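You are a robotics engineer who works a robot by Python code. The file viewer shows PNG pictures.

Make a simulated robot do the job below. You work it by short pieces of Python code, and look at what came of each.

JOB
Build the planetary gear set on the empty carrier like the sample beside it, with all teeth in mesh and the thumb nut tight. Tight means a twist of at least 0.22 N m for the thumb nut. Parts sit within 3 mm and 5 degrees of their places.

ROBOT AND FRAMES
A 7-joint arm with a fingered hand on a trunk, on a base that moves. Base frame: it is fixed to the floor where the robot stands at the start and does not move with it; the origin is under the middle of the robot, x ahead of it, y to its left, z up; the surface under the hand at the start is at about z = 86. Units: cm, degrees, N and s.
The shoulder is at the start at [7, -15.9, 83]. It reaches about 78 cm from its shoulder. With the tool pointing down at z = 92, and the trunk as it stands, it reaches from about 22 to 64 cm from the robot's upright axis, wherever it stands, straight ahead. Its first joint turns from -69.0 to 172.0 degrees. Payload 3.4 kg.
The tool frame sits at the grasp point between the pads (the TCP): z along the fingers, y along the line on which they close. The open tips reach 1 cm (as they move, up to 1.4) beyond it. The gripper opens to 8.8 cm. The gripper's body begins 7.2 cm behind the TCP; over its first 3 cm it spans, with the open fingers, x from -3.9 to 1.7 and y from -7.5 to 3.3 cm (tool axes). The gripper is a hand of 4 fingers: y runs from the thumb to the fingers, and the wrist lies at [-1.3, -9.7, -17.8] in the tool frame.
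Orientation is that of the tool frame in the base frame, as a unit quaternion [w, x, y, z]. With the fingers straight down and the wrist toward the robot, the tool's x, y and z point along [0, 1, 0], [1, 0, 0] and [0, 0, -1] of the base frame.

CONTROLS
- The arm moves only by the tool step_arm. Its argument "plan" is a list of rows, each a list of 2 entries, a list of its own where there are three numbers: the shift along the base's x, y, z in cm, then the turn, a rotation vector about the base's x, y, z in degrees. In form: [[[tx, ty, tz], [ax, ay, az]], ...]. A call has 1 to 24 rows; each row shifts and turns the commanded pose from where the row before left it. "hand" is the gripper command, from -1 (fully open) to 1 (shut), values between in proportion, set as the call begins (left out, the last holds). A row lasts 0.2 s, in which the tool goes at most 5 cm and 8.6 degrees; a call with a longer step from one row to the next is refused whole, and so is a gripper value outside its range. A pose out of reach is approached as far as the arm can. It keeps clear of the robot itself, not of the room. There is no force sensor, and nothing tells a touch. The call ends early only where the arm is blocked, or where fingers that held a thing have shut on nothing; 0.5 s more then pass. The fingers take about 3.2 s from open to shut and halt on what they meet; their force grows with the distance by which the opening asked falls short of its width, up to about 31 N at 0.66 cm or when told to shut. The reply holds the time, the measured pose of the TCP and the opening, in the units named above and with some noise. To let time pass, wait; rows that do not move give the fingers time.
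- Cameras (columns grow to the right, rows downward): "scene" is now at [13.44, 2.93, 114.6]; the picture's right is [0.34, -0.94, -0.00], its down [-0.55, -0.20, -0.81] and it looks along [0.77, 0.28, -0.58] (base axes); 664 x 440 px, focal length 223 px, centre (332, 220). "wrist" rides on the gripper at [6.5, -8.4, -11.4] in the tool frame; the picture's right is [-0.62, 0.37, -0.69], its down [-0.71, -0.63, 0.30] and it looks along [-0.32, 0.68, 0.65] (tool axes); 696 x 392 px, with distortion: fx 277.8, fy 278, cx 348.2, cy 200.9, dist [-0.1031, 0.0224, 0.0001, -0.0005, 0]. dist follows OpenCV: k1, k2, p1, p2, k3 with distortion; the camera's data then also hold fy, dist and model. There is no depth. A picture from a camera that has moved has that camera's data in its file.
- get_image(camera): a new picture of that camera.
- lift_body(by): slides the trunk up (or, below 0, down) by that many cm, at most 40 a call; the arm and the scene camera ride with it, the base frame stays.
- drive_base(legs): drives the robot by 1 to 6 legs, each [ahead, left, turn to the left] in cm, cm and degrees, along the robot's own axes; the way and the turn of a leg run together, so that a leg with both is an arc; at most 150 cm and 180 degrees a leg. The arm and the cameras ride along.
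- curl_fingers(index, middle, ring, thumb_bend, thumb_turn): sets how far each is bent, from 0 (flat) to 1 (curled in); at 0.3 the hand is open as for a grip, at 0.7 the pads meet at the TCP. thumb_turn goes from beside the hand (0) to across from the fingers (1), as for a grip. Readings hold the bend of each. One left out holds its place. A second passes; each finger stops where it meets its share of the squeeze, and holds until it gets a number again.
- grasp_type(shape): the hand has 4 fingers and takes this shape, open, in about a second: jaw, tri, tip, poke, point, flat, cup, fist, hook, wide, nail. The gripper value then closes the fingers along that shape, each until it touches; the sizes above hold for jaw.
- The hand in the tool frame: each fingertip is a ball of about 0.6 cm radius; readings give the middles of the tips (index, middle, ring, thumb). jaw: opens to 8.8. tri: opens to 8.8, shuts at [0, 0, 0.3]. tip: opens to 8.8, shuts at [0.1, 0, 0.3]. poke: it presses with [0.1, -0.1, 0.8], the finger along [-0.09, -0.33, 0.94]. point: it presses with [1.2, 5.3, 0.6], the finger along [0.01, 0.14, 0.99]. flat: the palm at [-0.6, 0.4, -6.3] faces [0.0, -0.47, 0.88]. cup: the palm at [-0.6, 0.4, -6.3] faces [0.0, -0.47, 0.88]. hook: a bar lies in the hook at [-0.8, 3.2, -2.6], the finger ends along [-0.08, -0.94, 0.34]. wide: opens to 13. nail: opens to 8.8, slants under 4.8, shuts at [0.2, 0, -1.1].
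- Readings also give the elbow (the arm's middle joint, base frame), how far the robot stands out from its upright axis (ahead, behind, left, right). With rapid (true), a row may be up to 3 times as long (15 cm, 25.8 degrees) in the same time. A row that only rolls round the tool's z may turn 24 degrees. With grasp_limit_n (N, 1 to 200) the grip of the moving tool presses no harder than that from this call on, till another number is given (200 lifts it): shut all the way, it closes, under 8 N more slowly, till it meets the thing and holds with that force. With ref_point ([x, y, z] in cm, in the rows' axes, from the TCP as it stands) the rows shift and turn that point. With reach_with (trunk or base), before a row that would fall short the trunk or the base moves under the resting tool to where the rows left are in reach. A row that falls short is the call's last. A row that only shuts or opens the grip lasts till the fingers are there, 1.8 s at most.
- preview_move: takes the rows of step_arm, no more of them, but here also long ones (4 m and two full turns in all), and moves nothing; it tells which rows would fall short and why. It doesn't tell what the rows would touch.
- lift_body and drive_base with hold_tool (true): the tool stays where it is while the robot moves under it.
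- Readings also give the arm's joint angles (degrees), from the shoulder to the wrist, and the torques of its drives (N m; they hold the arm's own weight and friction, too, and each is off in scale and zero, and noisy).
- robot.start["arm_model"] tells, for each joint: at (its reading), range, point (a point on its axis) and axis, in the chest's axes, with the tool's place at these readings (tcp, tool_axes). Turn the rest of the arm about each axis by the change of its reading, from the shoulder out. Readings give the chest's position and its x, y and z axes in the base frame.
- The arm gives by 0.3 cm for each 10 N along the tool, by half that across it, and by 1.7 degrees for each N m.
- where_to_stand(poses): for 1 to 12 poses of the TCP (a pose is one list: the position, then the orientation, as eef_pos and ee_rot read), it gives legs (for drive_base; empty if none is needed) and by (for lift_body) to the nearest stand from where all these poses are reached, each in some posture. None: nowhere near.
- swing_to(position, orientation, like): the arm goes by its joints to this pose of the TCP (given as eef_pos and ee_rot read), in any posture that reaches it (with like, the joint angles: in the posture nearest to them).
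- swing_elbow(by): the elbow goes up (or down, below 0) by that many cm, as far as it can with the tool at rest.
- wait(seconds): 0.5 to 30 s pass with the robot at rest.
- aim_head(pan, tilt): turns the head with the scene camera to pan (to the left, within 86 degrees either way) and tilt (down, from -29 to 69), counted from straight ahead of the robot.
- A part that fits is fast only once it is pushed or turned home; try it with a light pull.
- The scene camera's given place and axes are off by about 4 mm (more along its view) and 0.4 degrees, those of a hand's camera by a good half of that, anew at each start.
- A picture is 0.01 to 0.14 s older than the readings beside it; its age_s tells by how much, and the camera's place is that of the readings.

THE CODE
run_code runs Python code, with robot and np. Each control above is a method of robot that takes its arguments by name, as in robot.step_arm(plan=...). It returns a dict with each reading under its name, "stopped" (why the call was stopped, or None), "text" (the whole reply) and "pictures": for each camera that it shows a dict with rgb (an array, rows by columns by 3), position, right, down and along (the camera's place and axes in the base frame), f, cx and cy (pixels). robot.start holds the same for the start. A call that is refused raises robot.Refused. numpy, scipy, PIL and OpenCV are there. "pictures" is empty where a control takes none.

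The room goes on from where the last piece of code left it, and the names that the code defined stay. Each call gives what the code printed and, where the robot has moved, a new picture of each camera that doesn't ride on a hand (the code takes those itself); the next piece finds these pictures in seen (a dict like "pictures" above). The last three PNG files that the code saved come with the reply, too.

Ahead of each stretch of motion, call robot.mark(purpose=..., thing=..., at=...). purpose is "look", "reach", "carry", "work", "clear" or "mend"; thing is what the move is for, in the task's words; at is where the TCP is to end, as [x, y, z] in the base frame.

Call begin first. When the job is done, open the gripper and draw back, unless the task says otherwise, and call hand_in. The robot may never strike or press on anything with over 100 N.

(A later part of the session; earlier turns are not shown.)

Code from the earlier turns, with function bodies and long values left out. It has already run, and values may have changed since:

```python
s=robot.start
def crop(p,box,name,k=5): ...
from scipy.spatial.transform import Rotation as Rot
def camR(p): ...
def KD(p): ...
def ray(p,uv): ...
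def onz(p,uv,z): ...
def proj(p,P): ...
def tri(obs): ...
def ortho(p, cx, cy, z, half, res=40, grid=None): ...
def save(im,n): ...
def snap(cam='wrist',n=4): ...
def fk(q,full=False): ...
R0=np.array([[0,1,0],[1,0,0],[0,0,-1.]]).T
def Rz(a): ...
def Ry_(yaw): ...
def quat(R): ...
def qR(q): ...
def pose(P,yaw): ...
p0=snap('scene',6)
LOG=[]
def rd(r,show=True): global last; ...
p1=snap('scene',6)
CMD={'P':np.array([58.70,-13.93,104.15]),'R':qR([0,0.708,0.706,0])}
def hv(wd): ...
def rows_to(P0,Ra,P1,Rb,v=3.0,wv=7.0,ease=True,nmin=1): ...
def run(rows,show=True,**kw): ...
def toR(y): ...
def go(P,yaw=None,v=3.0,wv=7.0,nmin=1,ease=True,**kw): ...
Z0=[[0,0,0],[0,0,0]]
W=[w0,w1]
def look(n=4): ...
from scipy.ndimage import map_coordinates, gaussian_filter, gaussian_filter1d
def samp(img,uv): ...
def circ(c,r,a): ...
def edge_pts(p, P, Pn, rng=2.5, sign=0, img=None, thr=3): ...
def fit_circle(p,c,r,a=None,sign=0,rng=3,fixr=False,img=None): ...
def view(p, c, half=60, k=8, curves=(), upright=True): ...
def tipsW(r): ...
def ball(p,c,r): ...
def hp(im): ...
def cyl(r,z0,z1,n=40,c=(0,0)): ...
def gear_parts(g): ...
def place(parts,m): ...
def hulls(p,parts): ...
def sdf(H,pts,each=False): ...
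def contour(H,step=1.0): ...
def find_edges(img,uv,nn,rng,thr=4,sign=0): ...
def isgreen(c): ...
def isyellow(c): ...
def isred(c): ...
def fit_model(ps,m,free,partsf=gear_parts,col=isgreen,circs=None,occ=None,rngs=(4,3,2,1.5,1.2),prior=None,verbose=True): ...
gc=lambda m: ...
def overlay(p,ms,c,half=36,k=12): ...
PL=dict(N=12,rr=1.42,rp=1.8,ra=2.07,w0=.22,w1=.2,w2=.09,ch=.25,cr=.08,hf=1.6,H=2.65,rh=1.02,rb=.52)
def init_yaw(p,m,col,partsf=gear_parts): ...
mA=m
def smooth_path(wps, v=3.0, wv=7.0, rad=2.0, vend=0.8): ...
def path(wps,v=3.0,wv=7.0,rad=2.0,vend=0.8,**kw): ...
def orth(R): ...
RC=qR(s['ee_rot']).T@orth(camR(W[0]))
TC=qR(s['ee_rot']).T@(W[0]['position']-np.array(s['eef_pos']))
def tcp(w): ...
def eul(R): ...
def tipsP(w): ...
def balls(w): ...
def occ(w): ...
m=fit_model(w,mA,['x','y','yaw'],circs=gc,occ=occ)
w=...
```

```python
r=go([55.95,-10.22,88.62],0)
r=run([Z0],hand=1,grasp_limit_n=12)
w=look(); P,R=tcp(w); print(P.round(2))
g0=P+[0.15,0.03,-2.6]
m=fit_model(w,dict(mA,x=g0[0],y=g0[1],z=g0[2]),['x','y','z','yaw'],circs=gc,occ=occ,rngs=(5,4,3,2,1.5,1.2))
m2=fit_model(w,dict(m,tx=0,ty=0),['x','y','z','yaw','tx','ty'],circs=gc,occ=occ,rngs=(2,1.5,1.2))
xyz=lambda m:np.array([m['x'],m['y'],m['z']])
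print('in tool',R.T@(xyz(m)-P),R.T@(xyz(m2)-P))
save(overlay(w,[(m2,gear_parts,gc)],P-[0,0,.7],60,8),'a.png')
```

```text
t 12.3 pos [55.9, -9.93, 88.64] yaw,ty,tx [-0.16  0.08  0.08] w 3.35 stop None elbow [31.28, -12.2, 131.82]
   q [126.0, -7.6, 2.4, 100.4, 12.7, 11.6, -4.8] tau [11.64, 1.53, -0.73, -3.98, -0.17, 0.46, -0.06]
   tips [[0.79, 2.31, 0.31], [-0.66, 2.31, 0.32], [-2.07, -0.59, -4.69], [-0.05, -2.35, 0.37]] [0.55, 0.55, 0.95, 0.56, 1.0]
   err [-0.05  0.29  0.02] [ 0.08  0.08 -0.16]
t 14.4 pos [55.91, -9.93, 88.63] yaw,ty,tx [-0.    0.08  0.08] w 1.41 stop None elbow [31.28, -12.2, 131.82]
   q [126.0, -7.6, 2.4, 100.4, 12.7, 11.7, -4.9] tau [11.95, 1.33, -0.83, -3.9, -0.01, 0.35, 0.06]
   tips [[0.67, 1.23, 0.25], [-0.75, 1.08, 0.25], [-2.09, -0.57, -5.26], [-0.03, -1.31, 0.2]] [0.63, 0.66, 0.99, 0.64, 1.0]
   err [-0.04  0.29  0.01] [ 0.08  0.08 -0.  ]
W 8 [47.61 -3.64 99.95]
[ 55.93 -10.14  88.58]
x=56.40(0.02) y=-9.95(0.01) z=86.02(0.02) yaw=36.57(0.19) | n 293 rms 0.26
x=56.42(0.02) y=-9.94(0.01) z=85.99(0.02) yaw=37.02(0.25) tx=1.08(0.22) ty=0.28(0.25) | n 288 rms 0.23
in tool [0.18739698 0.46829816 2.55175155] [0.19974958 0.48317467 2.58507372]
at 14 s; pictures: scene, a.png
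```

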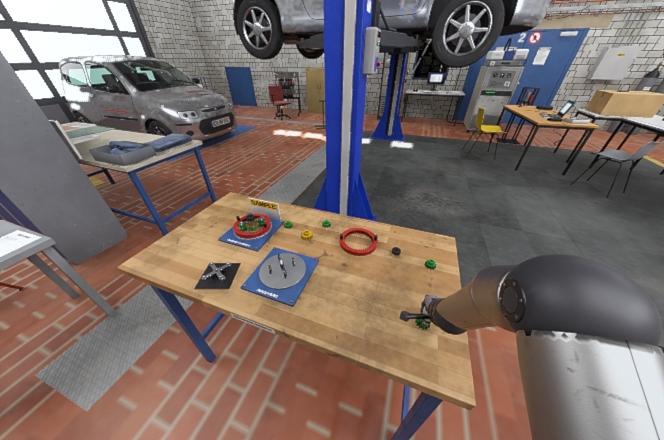

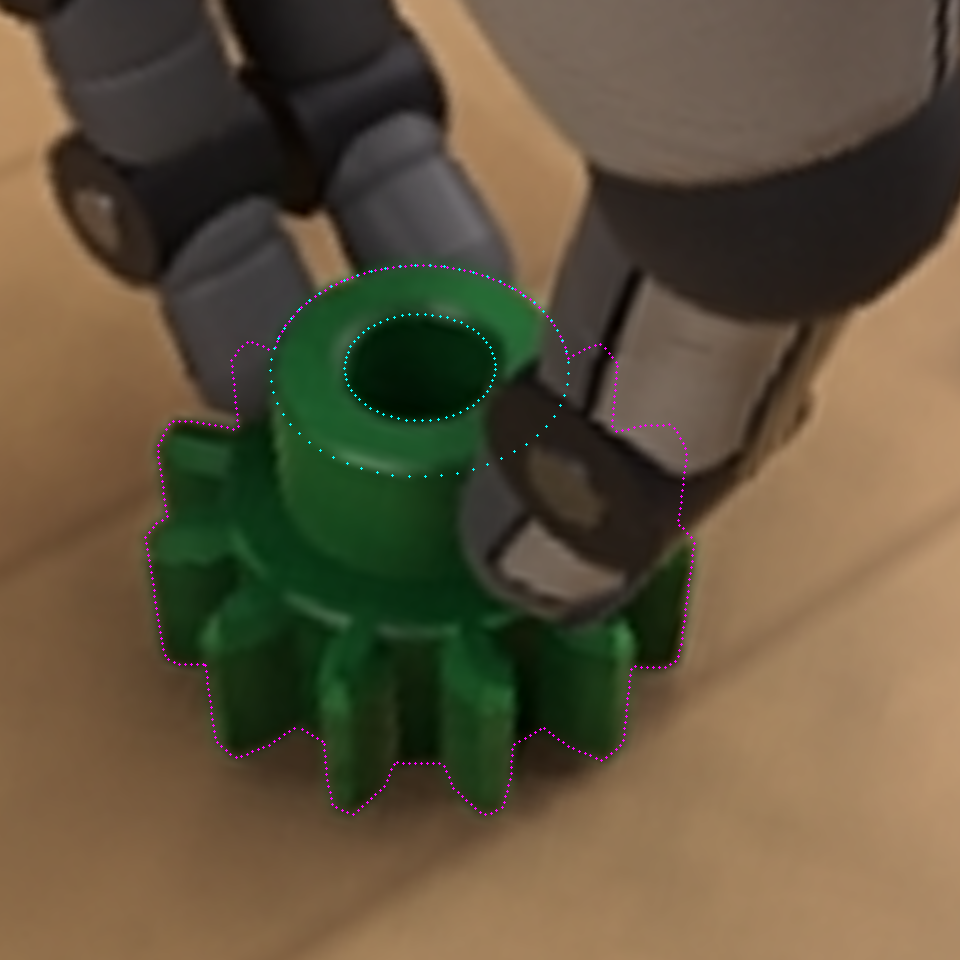

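```python
def Rm(m): return Rot.from_rotvec(np.radians([m.get('tx',0),m.get('ty',0),0])).as_matrix()@Rz(m.get('yaw',0))
def setpose(m,P,R):
    z=R[:,2]; ax=np.cross([0,0,1.],z); a=np.arcsin(min(1,np.linalg.norm(ax))); rv=ax/max(np.linalg.norm(ax),1e-12)*a
    Y=Rot.from_rotvec(rv).as_matrix().T@R
    return dict(m,x=P[0],y=P[1],z=P[2],tx=np.degrees(rv[0]),ty=np.degrees(rv[1]),yaw=np.degrees(np.arctan2(Y[1,0],Y[0,0])))
def inhand(w,m): P,R=tcp(w); return R.T@(xyz(m)-P),R.T@Rm(m)
def fromhand(w,h,m): P,R=tcp(w); return setpose(m,P+R@h[0],R@h[1])
F6=['x','y','z','yaw','tx','ty']; F4=F6[:4]
hA=inhand(w,m2)
robot.mark(purpose='carry',thing='first planet gear',at=[63.5,41,100])
r=path([([55.95,-10.22,93],0),([46,-16,99.5],0)],rad=3)
print(last['robot x, y, heading'])
d=Rz(-20)@np.array([18.4,22.7,0])/(np.sin(np.radians(20))/np.radians(20)); print(d)
r=rd(robot.drive_base(legs=[[float(d[0]),float(d[1]),40.0]])); print(r['text'])
r=rd(robot.aim_head(pan=-12,tilt=55))
CMD['P']=np.array(r['eef_pos']);CMD['R']=qR(r['ee_rot'])
w=look(); crop(w,(0,0,696,392),'w.png',2)
```

```text
t 16.7 pos [46.09, -15.82, 99.59] yaw,ty,tx [-0.    0.08  0.08] w 1.25 stop None elbow [20.88, -17.75, 142.31]
   q [156.8, 3.5, -0.8, 130.3, 5.7, 10.6, -9.0] tau [8.92, 0.3, -0.41, -3.38, -0.07, 0.35, 0.0]
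   tips [[0.67, 1.23, 0.25], [-0.75, 1.08, 0.25], [-2.13, -0.44, -5.48], [-0.03, -1.31, 0.2]] [0.64, 0.65, 1.0, 0.65, 1.0]
   err [0.09 0.18 0.09] [ 0.08  0.08 -0.  ]
[-0.08, -0.2, -0.1]
[25.57032477 15.34763565  0.        ]
t 19.4 pos [64.22, 40.38, 99.52] yaw,ty,tx [39.69  0.1   0.05] w 1.25 stop None elbow [46.06, 22.82, 142.46]
   q [156.8, 3.5, -0.8, 130.3, 5.7, 10.5, -9.0] tau [8.37, -0.23, -0.59, -3.69, -0.05, 0.44, 0.04]
   tips [[0.67, 1.23, 0.25], [-0.75, 1.08, 0.25], [-2.13, -0.44, -5.48], [-0.03, -1.31, 0.2]] [0.64, 0.65, 1.0, 0.65, 1.0]
time: 19.4
eef_pos: [64.22, 40.38, 99.52]
ee_rot: [-0.001, 0.425, 0.905, 0.0]
width: 1.25
shape: tri
bend: [0.64, 0.65, 1.0, 0.65, 1.0]
fingertips: [[0.67, 1.23, 0.25], [-0.75, 1.08, 0.25], [-2.13, -0.44, -5.48], [-0.03, -1.31, 0.2]]
joint angles: [156.8, 3.5, -0.8, 130.3, 5.7, 10.5, -9.0]
joint torques: [8.37, -0.23, -0.59, -3.69, -0.05, 0.44, 0.04]
elbow: [46.06, 22.82, 142.46]
trunk travel left (down, up): [-80.0, 4.0]
robot x, y, heading: [19.01, 22.71, 39.8]
stands out: [50.5, 25.7, 26.2, 26.1]
chest position: [18.83, 22.95, 117.74]
chest axes: [[0.7689, 0.6394, -0.001], [-0.6394, 0.7689, 0.0005], [0.0011, 0.0002, 1.0]]
head pan, tilt: [19.9, 35.5]
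t 20.7 pos [64.17, 40.25, 99.57] yaw,ty,tx [39.69  0.1   0.05] w 1.25 stop None elbow [46.06, 22.82, 142.46]
   q [156.8, 3.5, -0.8, 130.3, 5.7, 10.5, -9.0] tau [8.33, -0.35, -0.22, -3.81, -0.03, 0.44, 0.03]
   tips [[0.67, 1.23, 0.25], [-0.75, 1.08, 0.25], [-2.13, -0.44, -5.48], [-0.03, -1.31, 0.2]] [0.64, 0.65, 1.0, 0.65, 1.0]
W 9 [ 53.64  39.9  110.92]
at 21 s; pictures: scene, w.png
```

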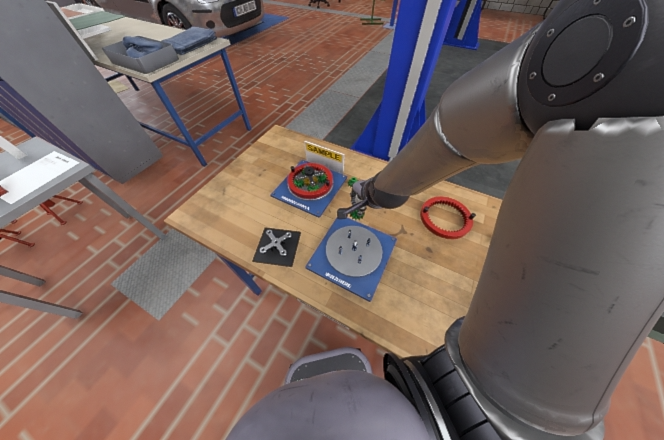

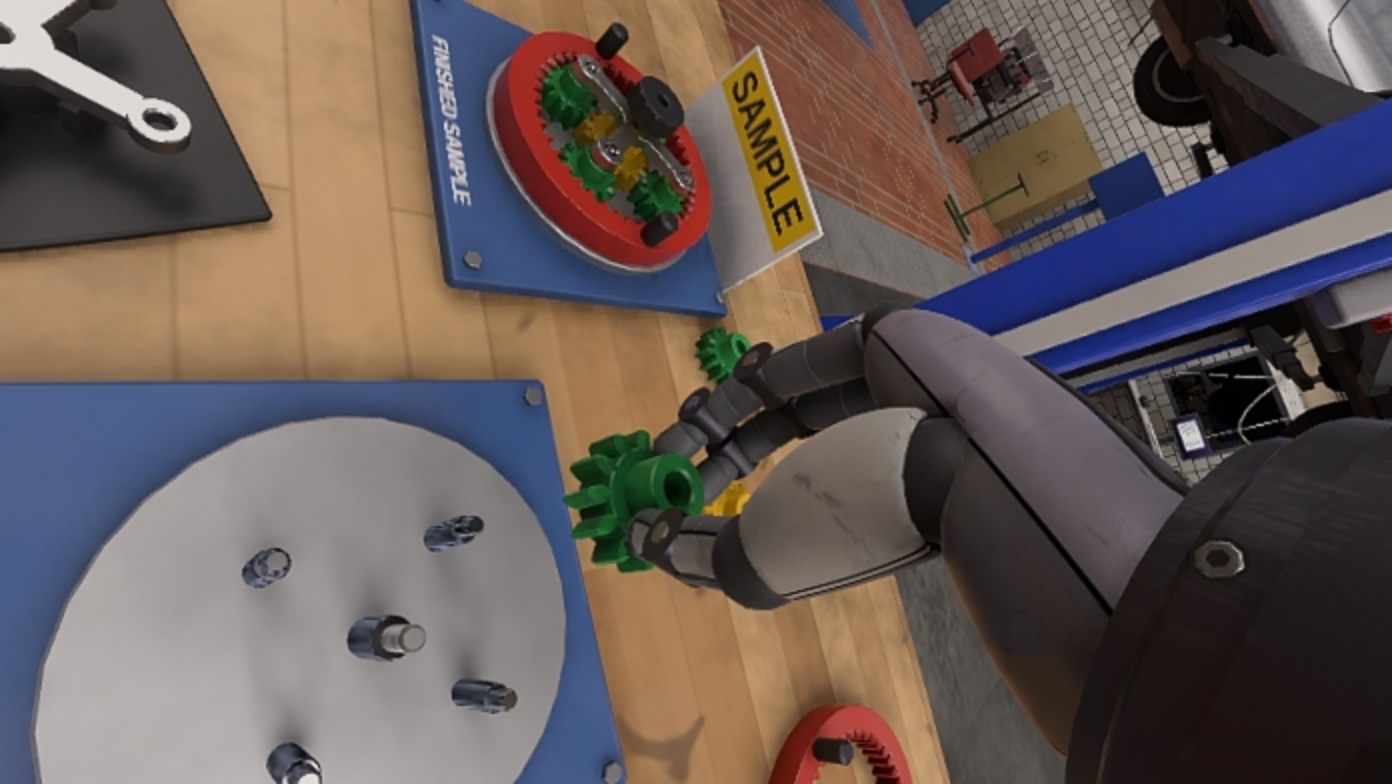

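```python
w=look(8); w9=w
save(view(w,[78,64,90],(80,62),8)['rgb'],'a.png')
qc=view(w,[60,38.7,89],(90,72),7); save(qc['rgb'],'b.png')
m=fit_model(w,fromhand(w,hA,mA),F6,circs=gc,occ=occ,rngs=(5,4,3,2,1.5,1.2)); print(inhand(w,m)[0],eul(tcp(w)[1]))
save(overlay(w,[(m,gear_parts,gc)],xyz(m)+[0,0,2],60,8),'c.png')
```

```text
W 10 [ 53.64  39.9  110.92]
x=64.45(0.02) y=40.71(0.01) z=96.95(0.02) yaw=78.16(0.25) tx=1.79(0.23) ty=1.04(0.23) | n 311 rms 0.22
[0.22092917 0.50396103 2.60299975] [ 3.961e+01  5.000e-02 -1.000e-02]
at 21 s; pictures: a.png, b.png, c.png
```

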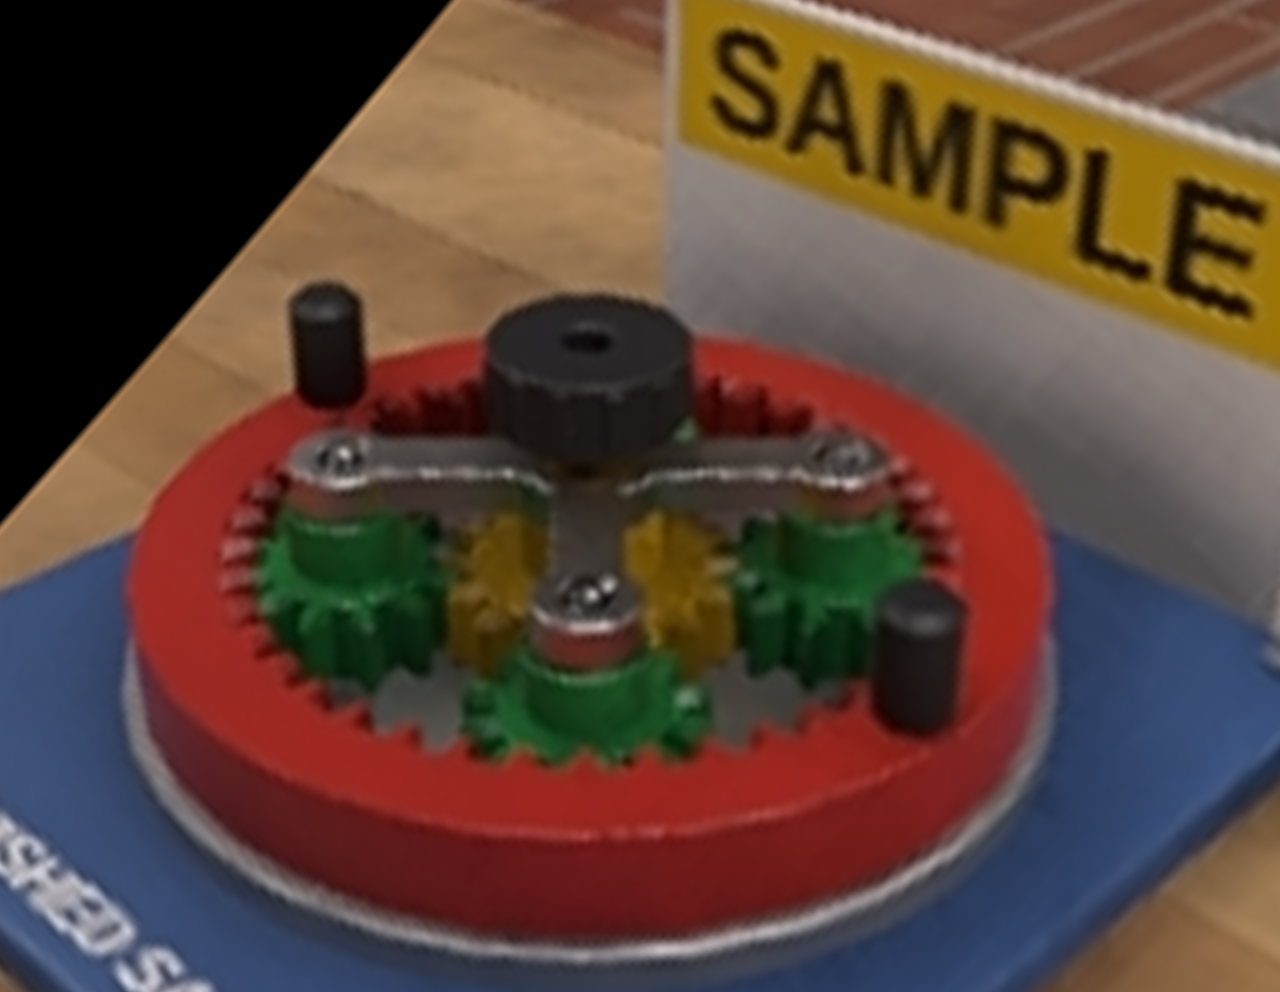

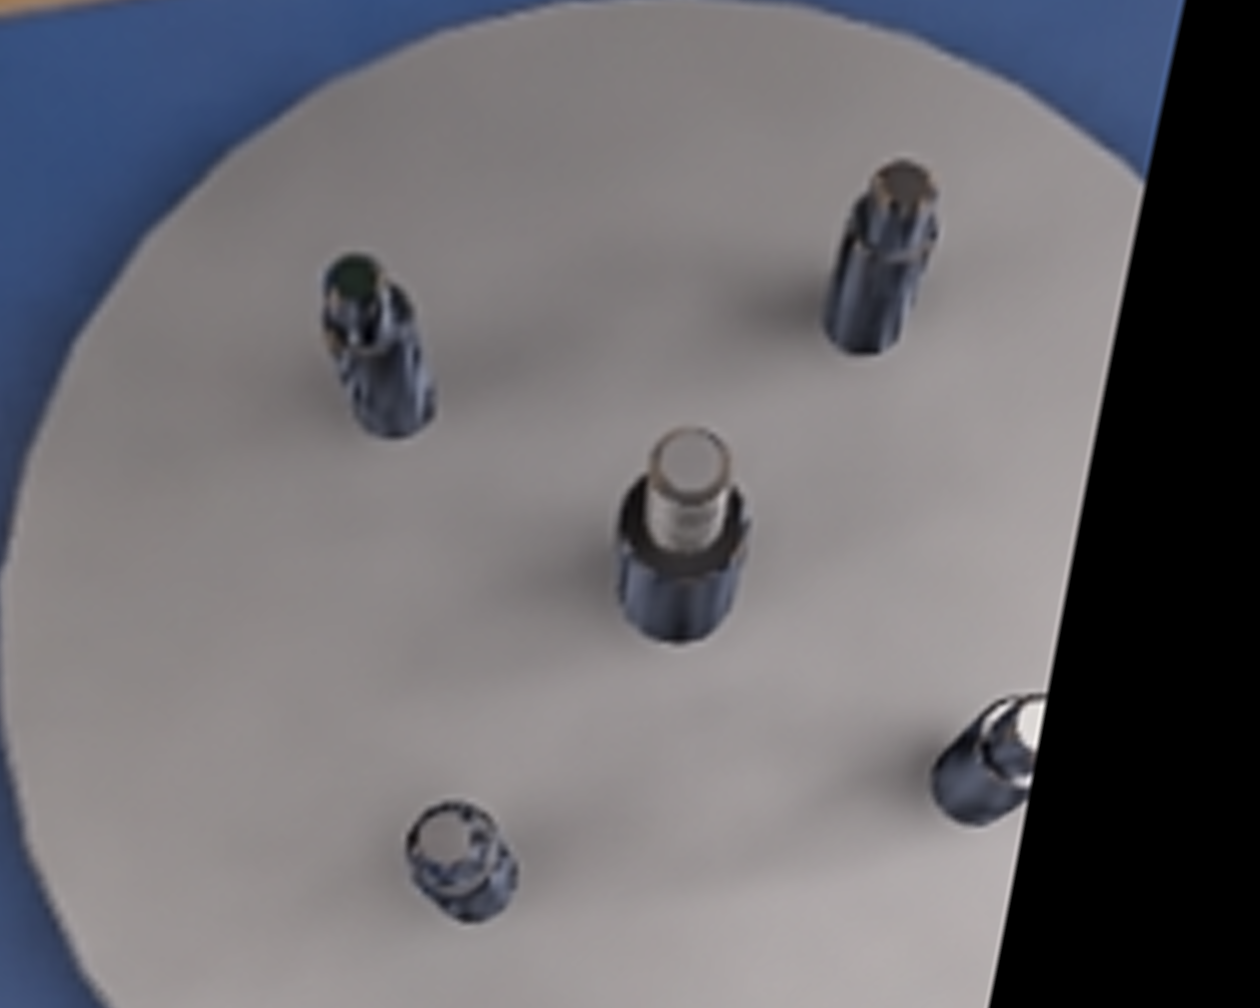

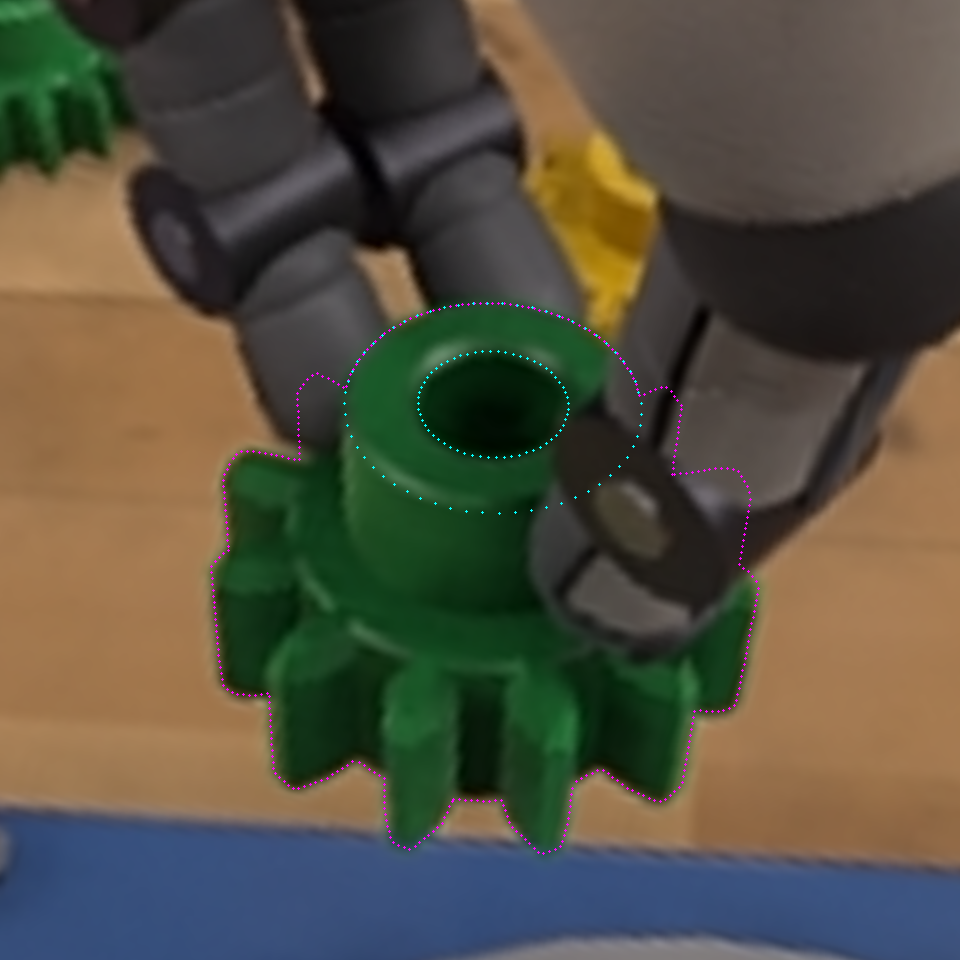

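```python
hA=inhand(w,m); mH=m
uvb=[(394,400),(862,318),(975,783),(474,880),(677,585)]
for z in(86.8,87.2,87.6):
    B=onz(qc,uvb,z); print(z,B[:4].mean(0).round(2),B[4].round(2),np.linalg.norm(B[:4]-B[:4].mean(0),axis=1).round(2),np.degrees(np.arctan2(*(B[:4]-B[:4].mean(0))[:,[1,0]].T)).round(1))
B=onz(qc,uvb,87.2)
for b,uv in zip(B[[0,1,3,4]],[(354,278),(904,183),(445,835),(690,463)]):
    zs=np.arange(88,95,.02); e=np.linalg.norm(proj(qc,[[b[0],b[1],z] for z in zs])-uv,axis=1); print(zs[e.argmin()]-87.2,e.min())
save(ortho(w,60,38.7,87.2,13,40,1),'a.png')
```

```text
86.8 [59.45 38.2  86.8 ] [59.47 38.19 86.8 ] [4.47 4.45 4.46 4.46] [  44.9  -44.8 -134.9  135.3]
87.2 [59.35 38.23 87.2 ] [59.37 38.22 87.2 ] [4.4  4.37 4.39 4.39] [  44.9  -44.8 -134.9  135.3]
87.6 [59.26 38.26 87.6 ] [59.27 38.25 87.6 ] [4.32 4.3  4.32 4.31] [  44.9  -44.8 -134.9  135.3]
3.9799999999993645 2.3311295504868457
3.9999999999993605 0.8281509842227142
4.259999999999309 5.047746789499593
5.05999999999915 1.3714233144867949
at 21 s; pictures: a.png
```

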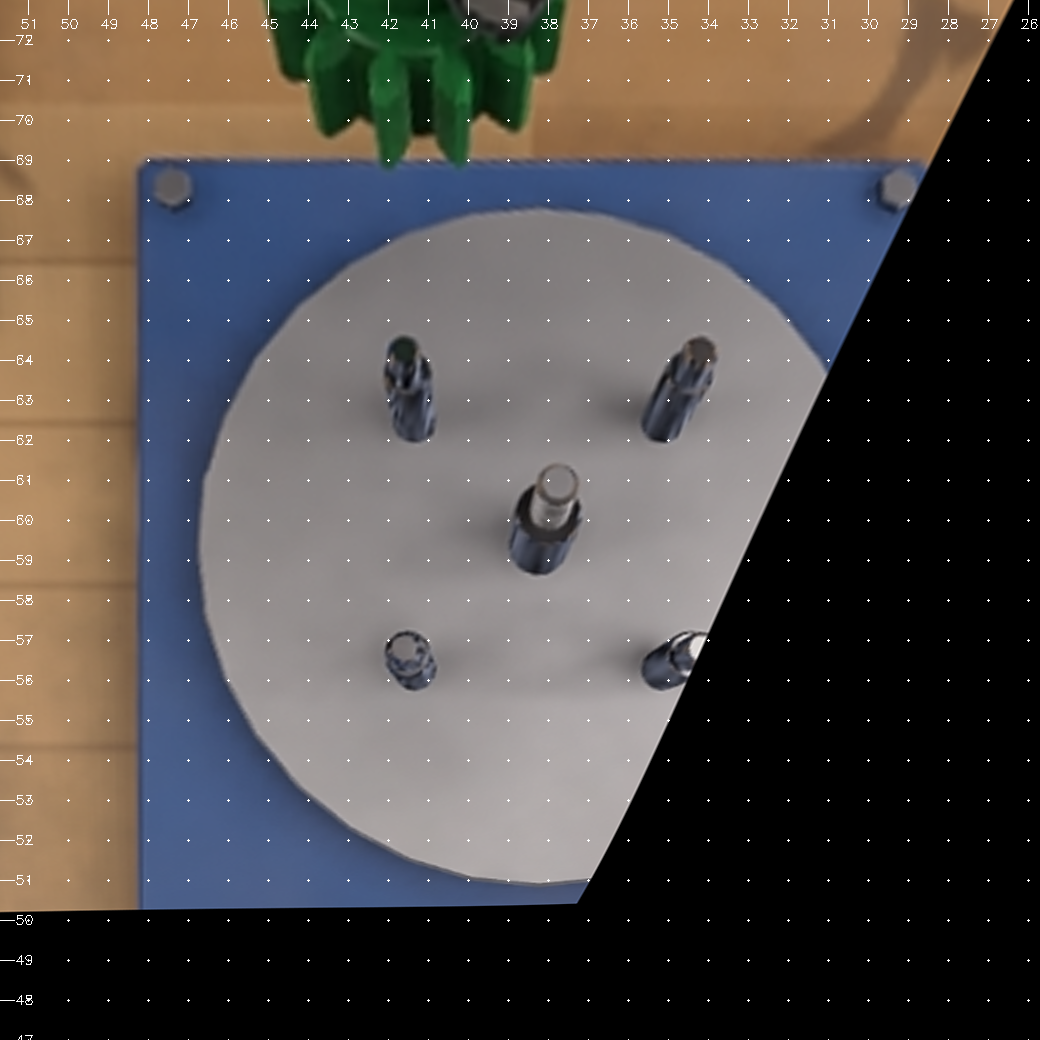

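```python
from scipy.signal import find_peaks
def seams(p,y,z,x0=48,x1=82,hw=1.2):
    im=ortho(p,(x0+x1)/2,y,z,((x1-x0)/2,hw),40).astype(float).mean(2).mean(1)[::-1]
    d=gaussian_filter1d(im,3,order=2); pk,_=find_peaks(d,height=0.03,distance=60)
    return (x0+(pk+.5)/40).round(2)
print('W1',seams(W[1],-4,85.78)); print('W3',seams(W[3],-4,85.78)); print('W6',seams(W[6],-3,86.14)); print('W8',seams(W[8],-3,86.01))
print('W10',seams(W[10],50.8,86.0,hw=1.0))
print('p1',seams(p1,0,86.0,hw=8));print('p0',seams(p0,0,86.0,hw=8))
qs=view(w,[69,58,87],(62,45),10); save(qs['rgb'],'a.png')
CR=dict(Rp=4.39,r1=.5,h1=2.85,r2=.36,r3=.28,h2=4.0,rc=.7,hc=2.85,rs=.4,hs=5.06,Rd=8.45)
def car_parts(g):
    out=[cyl(g['rc'],0,g['hc']),cyl(g['rs'],g['hc'],g['hs'])]
    for a in(45,135,225,315):
        c=g['Rp']*np.array([np.cos(np.radians(a)),np.sin(np.radians(a))])
        out+=[cyl(g['r1'],0,g['h1'],24,c),np.vstack([cyl(g['r2'],g['h1'],g['h2']-.3,24,c),cyl(g['r3'],g['h2'],g['h2'],24,c)])]
    return out
cc=lambda m:[(m['Rd'],0),(m['rs'],m['hs'])]
mc=dict(CR,x=59.35,y=38.23,z=87.2,yaw=0,tx=0,ty=0)
mc=fit_model(w,mc,['x','y','yaw','tx','ty']+list(CR),partsf=car_parts,col=None,circs=cc,rngs=(2,1.5,1.2,1))
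save(overlay(w,[(mc,car_parts,cc)],[60,38.7,89],(90,72),7),'b.png')
```

```text
W1 [50.06 54.59 56.84 58.86 63.16 67.46 75.84 80.14]
W3 [50.06 54.59 56.81 58.86 63.16 67.49 75.81 80.09]
W6 [49.94 54.44 56.69 58.71 63.01 67.31 75.69 79.99]
W8 [50.09 54.56 56.81 58.84 63.11 67.44 75.81 80.09]
W10 [49.96 54.34 58.59 62.86 67.11 71.39 75.41 79.61]
p1 [50.06 54.59 58.89 79.99]
p0 [50.34 54.99 59.36 63.66]
x=59.37(0.00) y=38.24(0.00) yaw=0.07(0.05) tx=0.56(0.05) ty=0.17(0.10) Rp=4.39(0.01) r1=0.53(0.00) h1=2.80(0.06) r2=0.40(0.01) r3=0.31(0.04) h2=3.88(0.09) rc=0.74(0.01) hc=2.72(0.07) rs=0.42(0.00) hs=4.92(0.04) Rd=8.43(0.00) | n 923 rms 0.22
at 21 s; pictures: a.png, b.png
```

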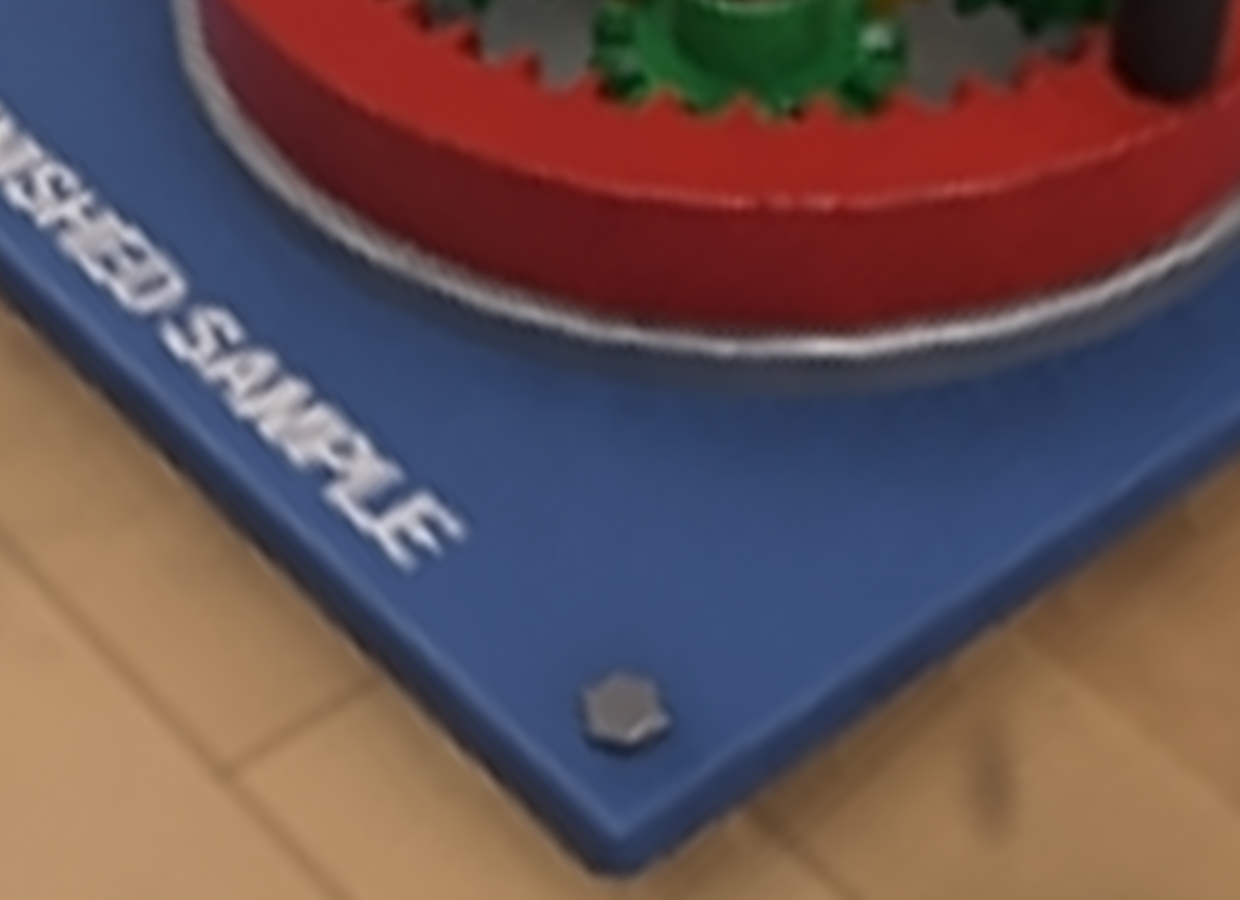

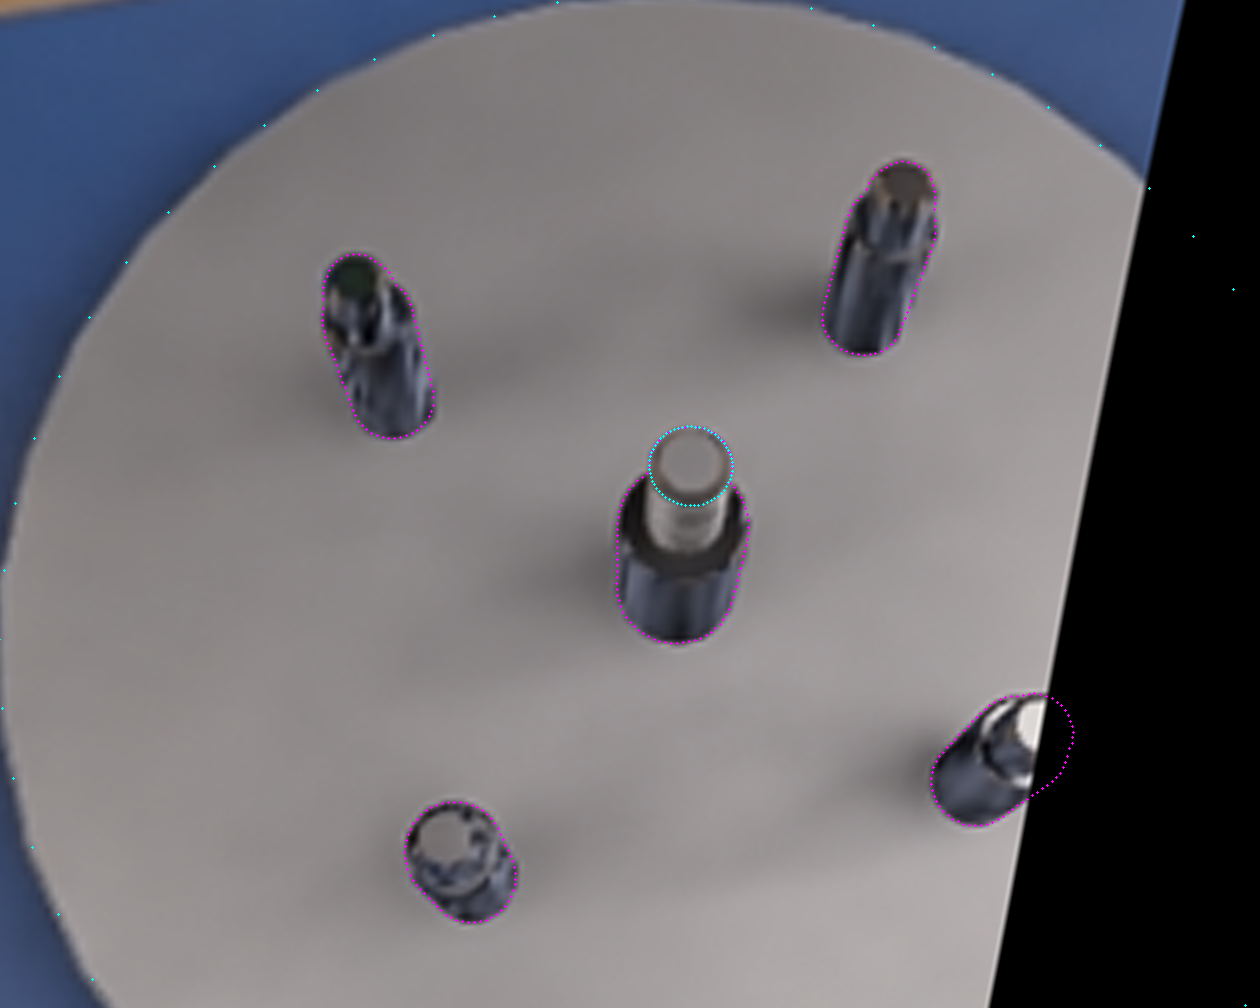

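```python
for q in W:
    if 'T' not in q: q['T']=tcp(q)
tcp_raw=tcp
def tcp(w): return w['T']
RC2=W[10]['T'][1].T@Rot.from_rotvec(np.radians([-0.56,-0.17,0])).as_matrix()@W[10]['T'][1]@RC; TC2=TC.copy()
def recal(w):
    P,R=w['T']; C=R@RC2; w['position']=P+R@TC2; w['right'],w['down'],w['along']=C.T
for q in W: recal(q)
def look(n=4):
    w=snap('wrist',n); w['rd']=last; w['cmd']=(CMD['P'].copy(),CMD['R'].copy()); w['T']=tcp_raw(w); recal(w); W.append(w); print('W',len(W)-1,'tcp',w['T'][0].round(2),eul(w['T'][1])); return w
for y in(3,-4,-11,-18): print('W1',y,seams(W[1],y,85.78))
for y in(3,-4,-13): print('W3',y,seams(W[3],y,85.78))
print('W6',seams(W[6],-3,86.14));print('W8',seams(W[8],-3,86.01))
print('W10',seams(W[10],50.8,85.78,hw=1.0))
for i,z in((3,85.78),(6,86.14)):
    m=fit_model(W[i],dict(mA,x=56,y=-10.1,z=z,tx=0,ty=0),F4,circs=gc,occ=occ)
    m=fit_model(W[i],m,F6,circs=gc,occ=occ,rngs=(1.5,1.2))
m=fit_model(W[8],dict(m2,tx=0,ty=0),F4,circs=gc,occ=occ);m=fit_model(W[8],m,F6,circs=gc,occ=occ,rngs=(1.5,1.2)); print(inhand(W[8],m)[0])
# sample plate and disc heights from the side view
def box(x0,x1,y0,y1,z0,z1): return np.array([[x,y,z] for x in(x0,x1) for y in(y0,y1) for z in(z0,z1)],float)
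qs=view(W[10],[68,56,86.5],(36,30),16)
c=onz(qs,[(576,480)],85.78);print(c)
save(qs['rgb'],'a.png')
save(ortho(W[10],68,52,86.58,(22,25),24,2),'b.png')
```

```text
W1 3 [52.69 54.44 56.69 58.71 62.99 67.26 75.59 78.29 79.84]
W1 -4 [49.96 51.99 54.46 56.71 58.74 63.01 67.29 75.61 79.86]
W1 -11 [49.94 54.46 58.74 60.54 63.01 67.31 75.66 81.14]
W1 -18 [49.16 51.21 54.46 56.04 58.74 63.04 67.34 70.06 75.66 79.94]
W3 3 [49.99 51.99 54.44 56.66 58.69 62.94 67.19 75.41 79.64]
W3 -4 [49.99 54.46 56.69 58.71 62.96 67.24 75.46 79.66]
W3 -13 [49.99 54.49 56.41 58.76 60.99 63.01 67.29 75.54 79.86 81.76]
W6 [49.86 54.36 56.61 58.61 62.89 67.16 75.41 79.64]
W8 [50.01 54.49 56.74 58.74 62.99 67.26 75.51 79.74]
W10 [50.04 54.41 58.69 62.99 67.26 69.29 71.56 75.64 79.89]
x=55.94(0.02) y=-10.03(0.01) z=85.76(0.03) yaw=13.94(0.17) | n 318 rms 0.19
x=55.94(0.02) y=-10.03(0.01) z=85.76(0.03) yaw=13.93(0.19) tx=-0.02(0.20) ty=0.07(0.23) | n 319 rms 0.19
x=55.84(0.01) y=-10.14(0.01) z=86.15(0.02) yaw=14.12(0.16) | n 325 rms 0.21
x=55.85(0.02) y=-10.14(0.01) z=86.15(0.02) yaw=14.14(0.19) tx=-0.03(0.19) ty=-0.05(0.20) | n 329 rms 0.22
x=56.36(0.02) y=-10.07(0.01) z=86.04(0.02) yaw=36.94(0.18) | n 288 rms 0.24
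x=56.36(0.02) y=-10.07(0.01) z=86.02(0.02) yaw=37.04(0.25) tx=0.57(0.22) ty=0.50(0.25) | n 285 rms 0.23
[0.0695462  0.42748597 2.55974264]
[68.42339066 56.47469287 85.78      ]
at 21 s; pictures: a.png, b.png
```

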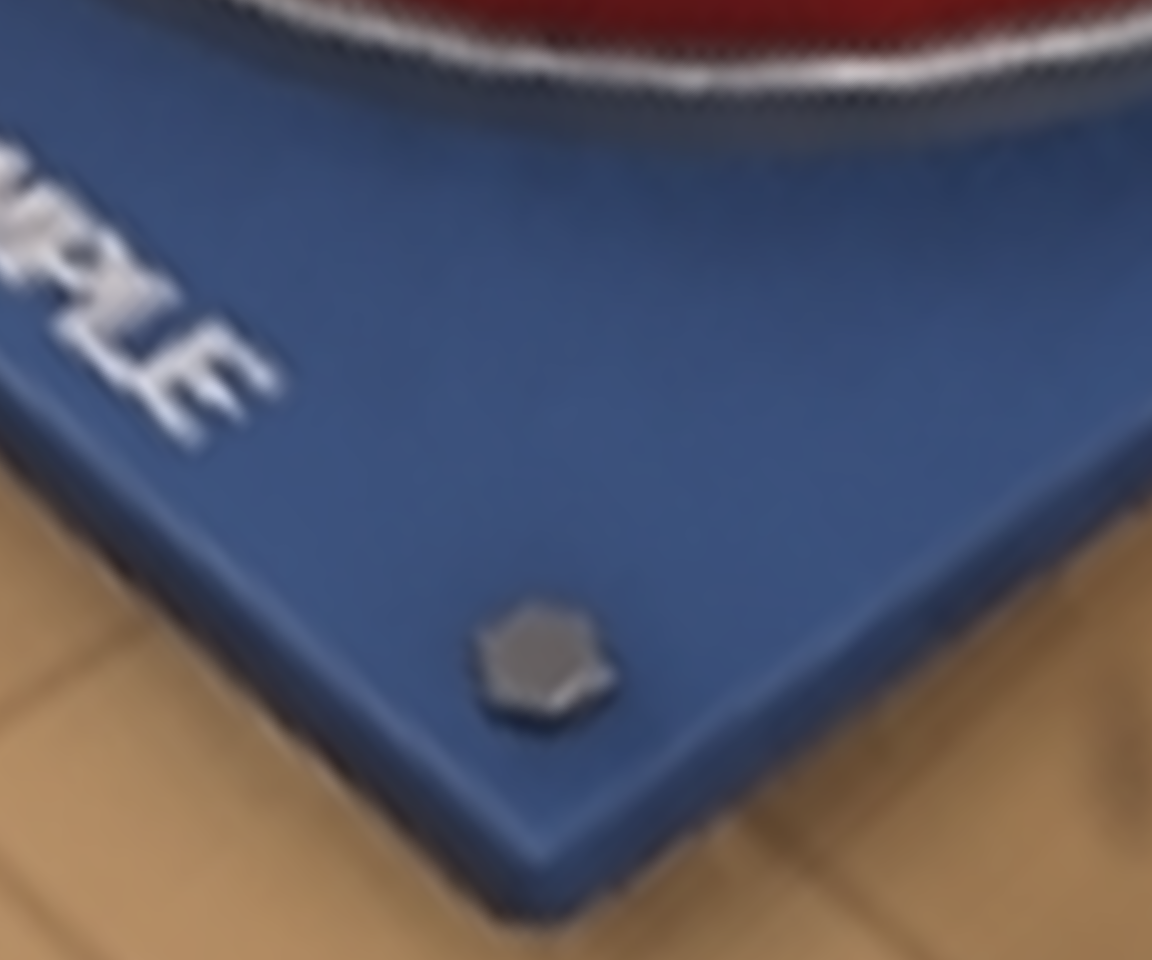

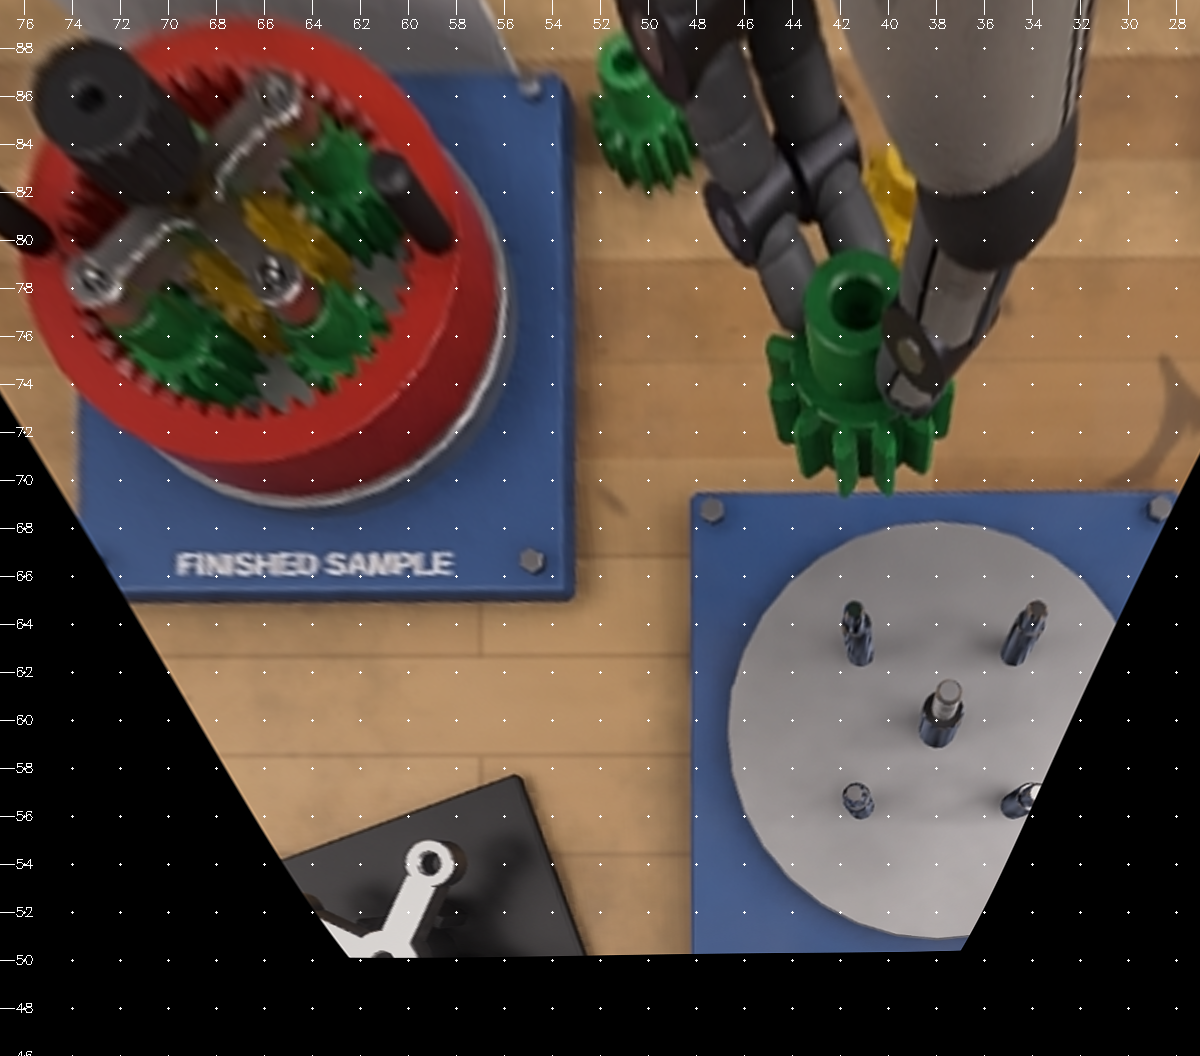

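```python
w=W[10]
mc=fit_model(w,dict(mc,tx=0,ty=0,y=38.0,x=59.43),['x','y','yaw']+list(CR),partsf=car_parts,col=None,circs=cc,rngs=(3,2,1.5,1.2,1))
mH=fit_model(w,fromhand(w,hA,mA),F6,circs=gc,occ=occ,rngs=(4,3,2,1.5,1.2)); hA=inhand(w,mH)
def pin(mc,a,dz=0): return xyz(mc)+Rz(mc['yaw']+a)@np.array([mc['Rp'],0,dz])
def aim(w,m,Pt,yaw=None,level=1.0):
    # commanded pose that takes the held part m (seen in w) to Pt, upright, with this yaw
    P,R=tcp(w); Rt=Rm(dict(yaw=m['yaw'] if yaw is None else yaw,tx=m['tx']*(1-level),ty=m['ty']*(1-level))); dR=Rt@Rm(m).T
    Pn=np.array(Pt)+dR@(P-xyz(m))
    return w['cmd'][0]+(Pn-P),dR@w['cmd'][1]
def handocc(w):
    P,R=tcp(w); t=np.array(w['rd']['fingertips']); out=[]
    for i in(0,1):
        for a,b,ra,rb in[(t[i],t[i]+[0,1.4,-1.2],.8,.95),(t[i]+[0,1.4,-1.2],t[i]*[1,.4,0]+[0,3,-3.5],.95,1.1),(t[i]*[1,.4,0]+[0,3,-3.5],[t[i][0],2,-8],1.1,1.5)]:
            out.append(np.vstack([ball(w,P+R@np.array(a),ra),ball(w,P+R@np.array(b),rb)]))
    return occ(w)+hulls(w,out)
def grow(g): return [cyl(g['ra']+.15,-.1,g['hf']+.1,24),cyl(g['rh']+.15,0,g['H']+.1,24)]
def occ_with(ms):
    return lambda w:handocc(w)+sum([hulls(w,place(grow(m),m)) for m in ms],[])
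def fitcar(w,mc,ms,free=F4,rngs=(6,4,3,2,1.5,1.2)): return fit_model(w,mc,free,partsf=car_parts,col=None,circs=cc,occ=occ_with(ms),rngs=rngs)
Pn,Rn=aim(w,mH,pin(mc,45,4.6)); print(Pn,eul(Rn))
robot.mark(purpose='carry',thing='first planet gear',at=(Pn-[0,0,4.6]).tolist())
r=path([(Pn,Rn)],v=2)
w=look()
mH=fit_model(w,fromhand(w,hA,mA),F6,circs=gc,occ=occ,rngs=(3,2,1.5,1.2))
mc1=fitcar(w,mc,[mH]); print('gear-pin',(xyz(mH)-pin(mc1,45)).round(3))
_=fitcar(w,mc1,[mH],F6,(1.5,1.2))
save(overlay(w,[(mc1,car_parts,cc),(mH,gear_parts,gc)],pin(mc1,45,3)+[0,-1,0],(110,100),5),'a.png')
```

```text
x=59.45(0.00) y=38.01(0.00) yaw=0.07(0.04) Rp=4.40(0.00) r1=0.53(0.00) h1=2.80(0.04) r2=0.39(0.01) r3=0.30(0.04) h2=3.92(0.09) rc=0.74(0.01) hc=2.71(0.06) rs=0.42(0.00) hs=4.93(0.02) Rd=8.44(0.00) | n 925 rms 0.22
x=64.49(0.02) y=40.57(0.01) z=96.97(0.02) yaw=78.17(0.25) tx=1.23(0.23) ty=0.85(0.23) | n 307 rms 0.22
[62.1901252  40.85368088 94.40254129] [39.68 -0.75 -1.18]
t 22.3 pos [62.27, 40.79, 94.42] yaw,ty,tx [39.68 -0.95 -1.21] w 1.25 stop None elbow [47.53, 26.8, 139.46]
   q [147.1, -0.6, 2.1, 131.7, 8.2, 21.8, -7.3] tau [8.89, 0.32, -0.21, -2.88, 0.01, 0.49, 0.02]
   tips [[0.67, 1.23, 0.25], [-0.75, 1.08, 0.25], [-2.13, -0.44, -5.48], [-0.03, -1.31, 0.2]] [0.64, 0.65, 1.0, 0.65, 1.0]
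   err [ 0.08 -0.06  0.02] [-0.03 -0.21  0.  ]
W 11 tcp [62.24 40.7  94.3 ] [39.54 -1.01 -1.29]
x=62.55(0.02) y=41.02(0.01) z=91.71(0.02) yaw=78.03(0.27) tx=0.36(0.23) ty=0.85(0.25) | n 308 rms 0.25
x=59.51(0.00) y=37.93(0.00) z=87.41(0.01) yaw=0.03(0.04) | n 839 rms 0.28
gear-pin [-0.062 -0.022  4.296]
x=59.51(0.00) y=37.93(0.00) z=87.41(0.01) yaw=0.02(0.04) tx=-0.03(0.04) ty=0.08(0.04) | n 835 rms 0.28
at 22 s; pictures: scene, a.png
```

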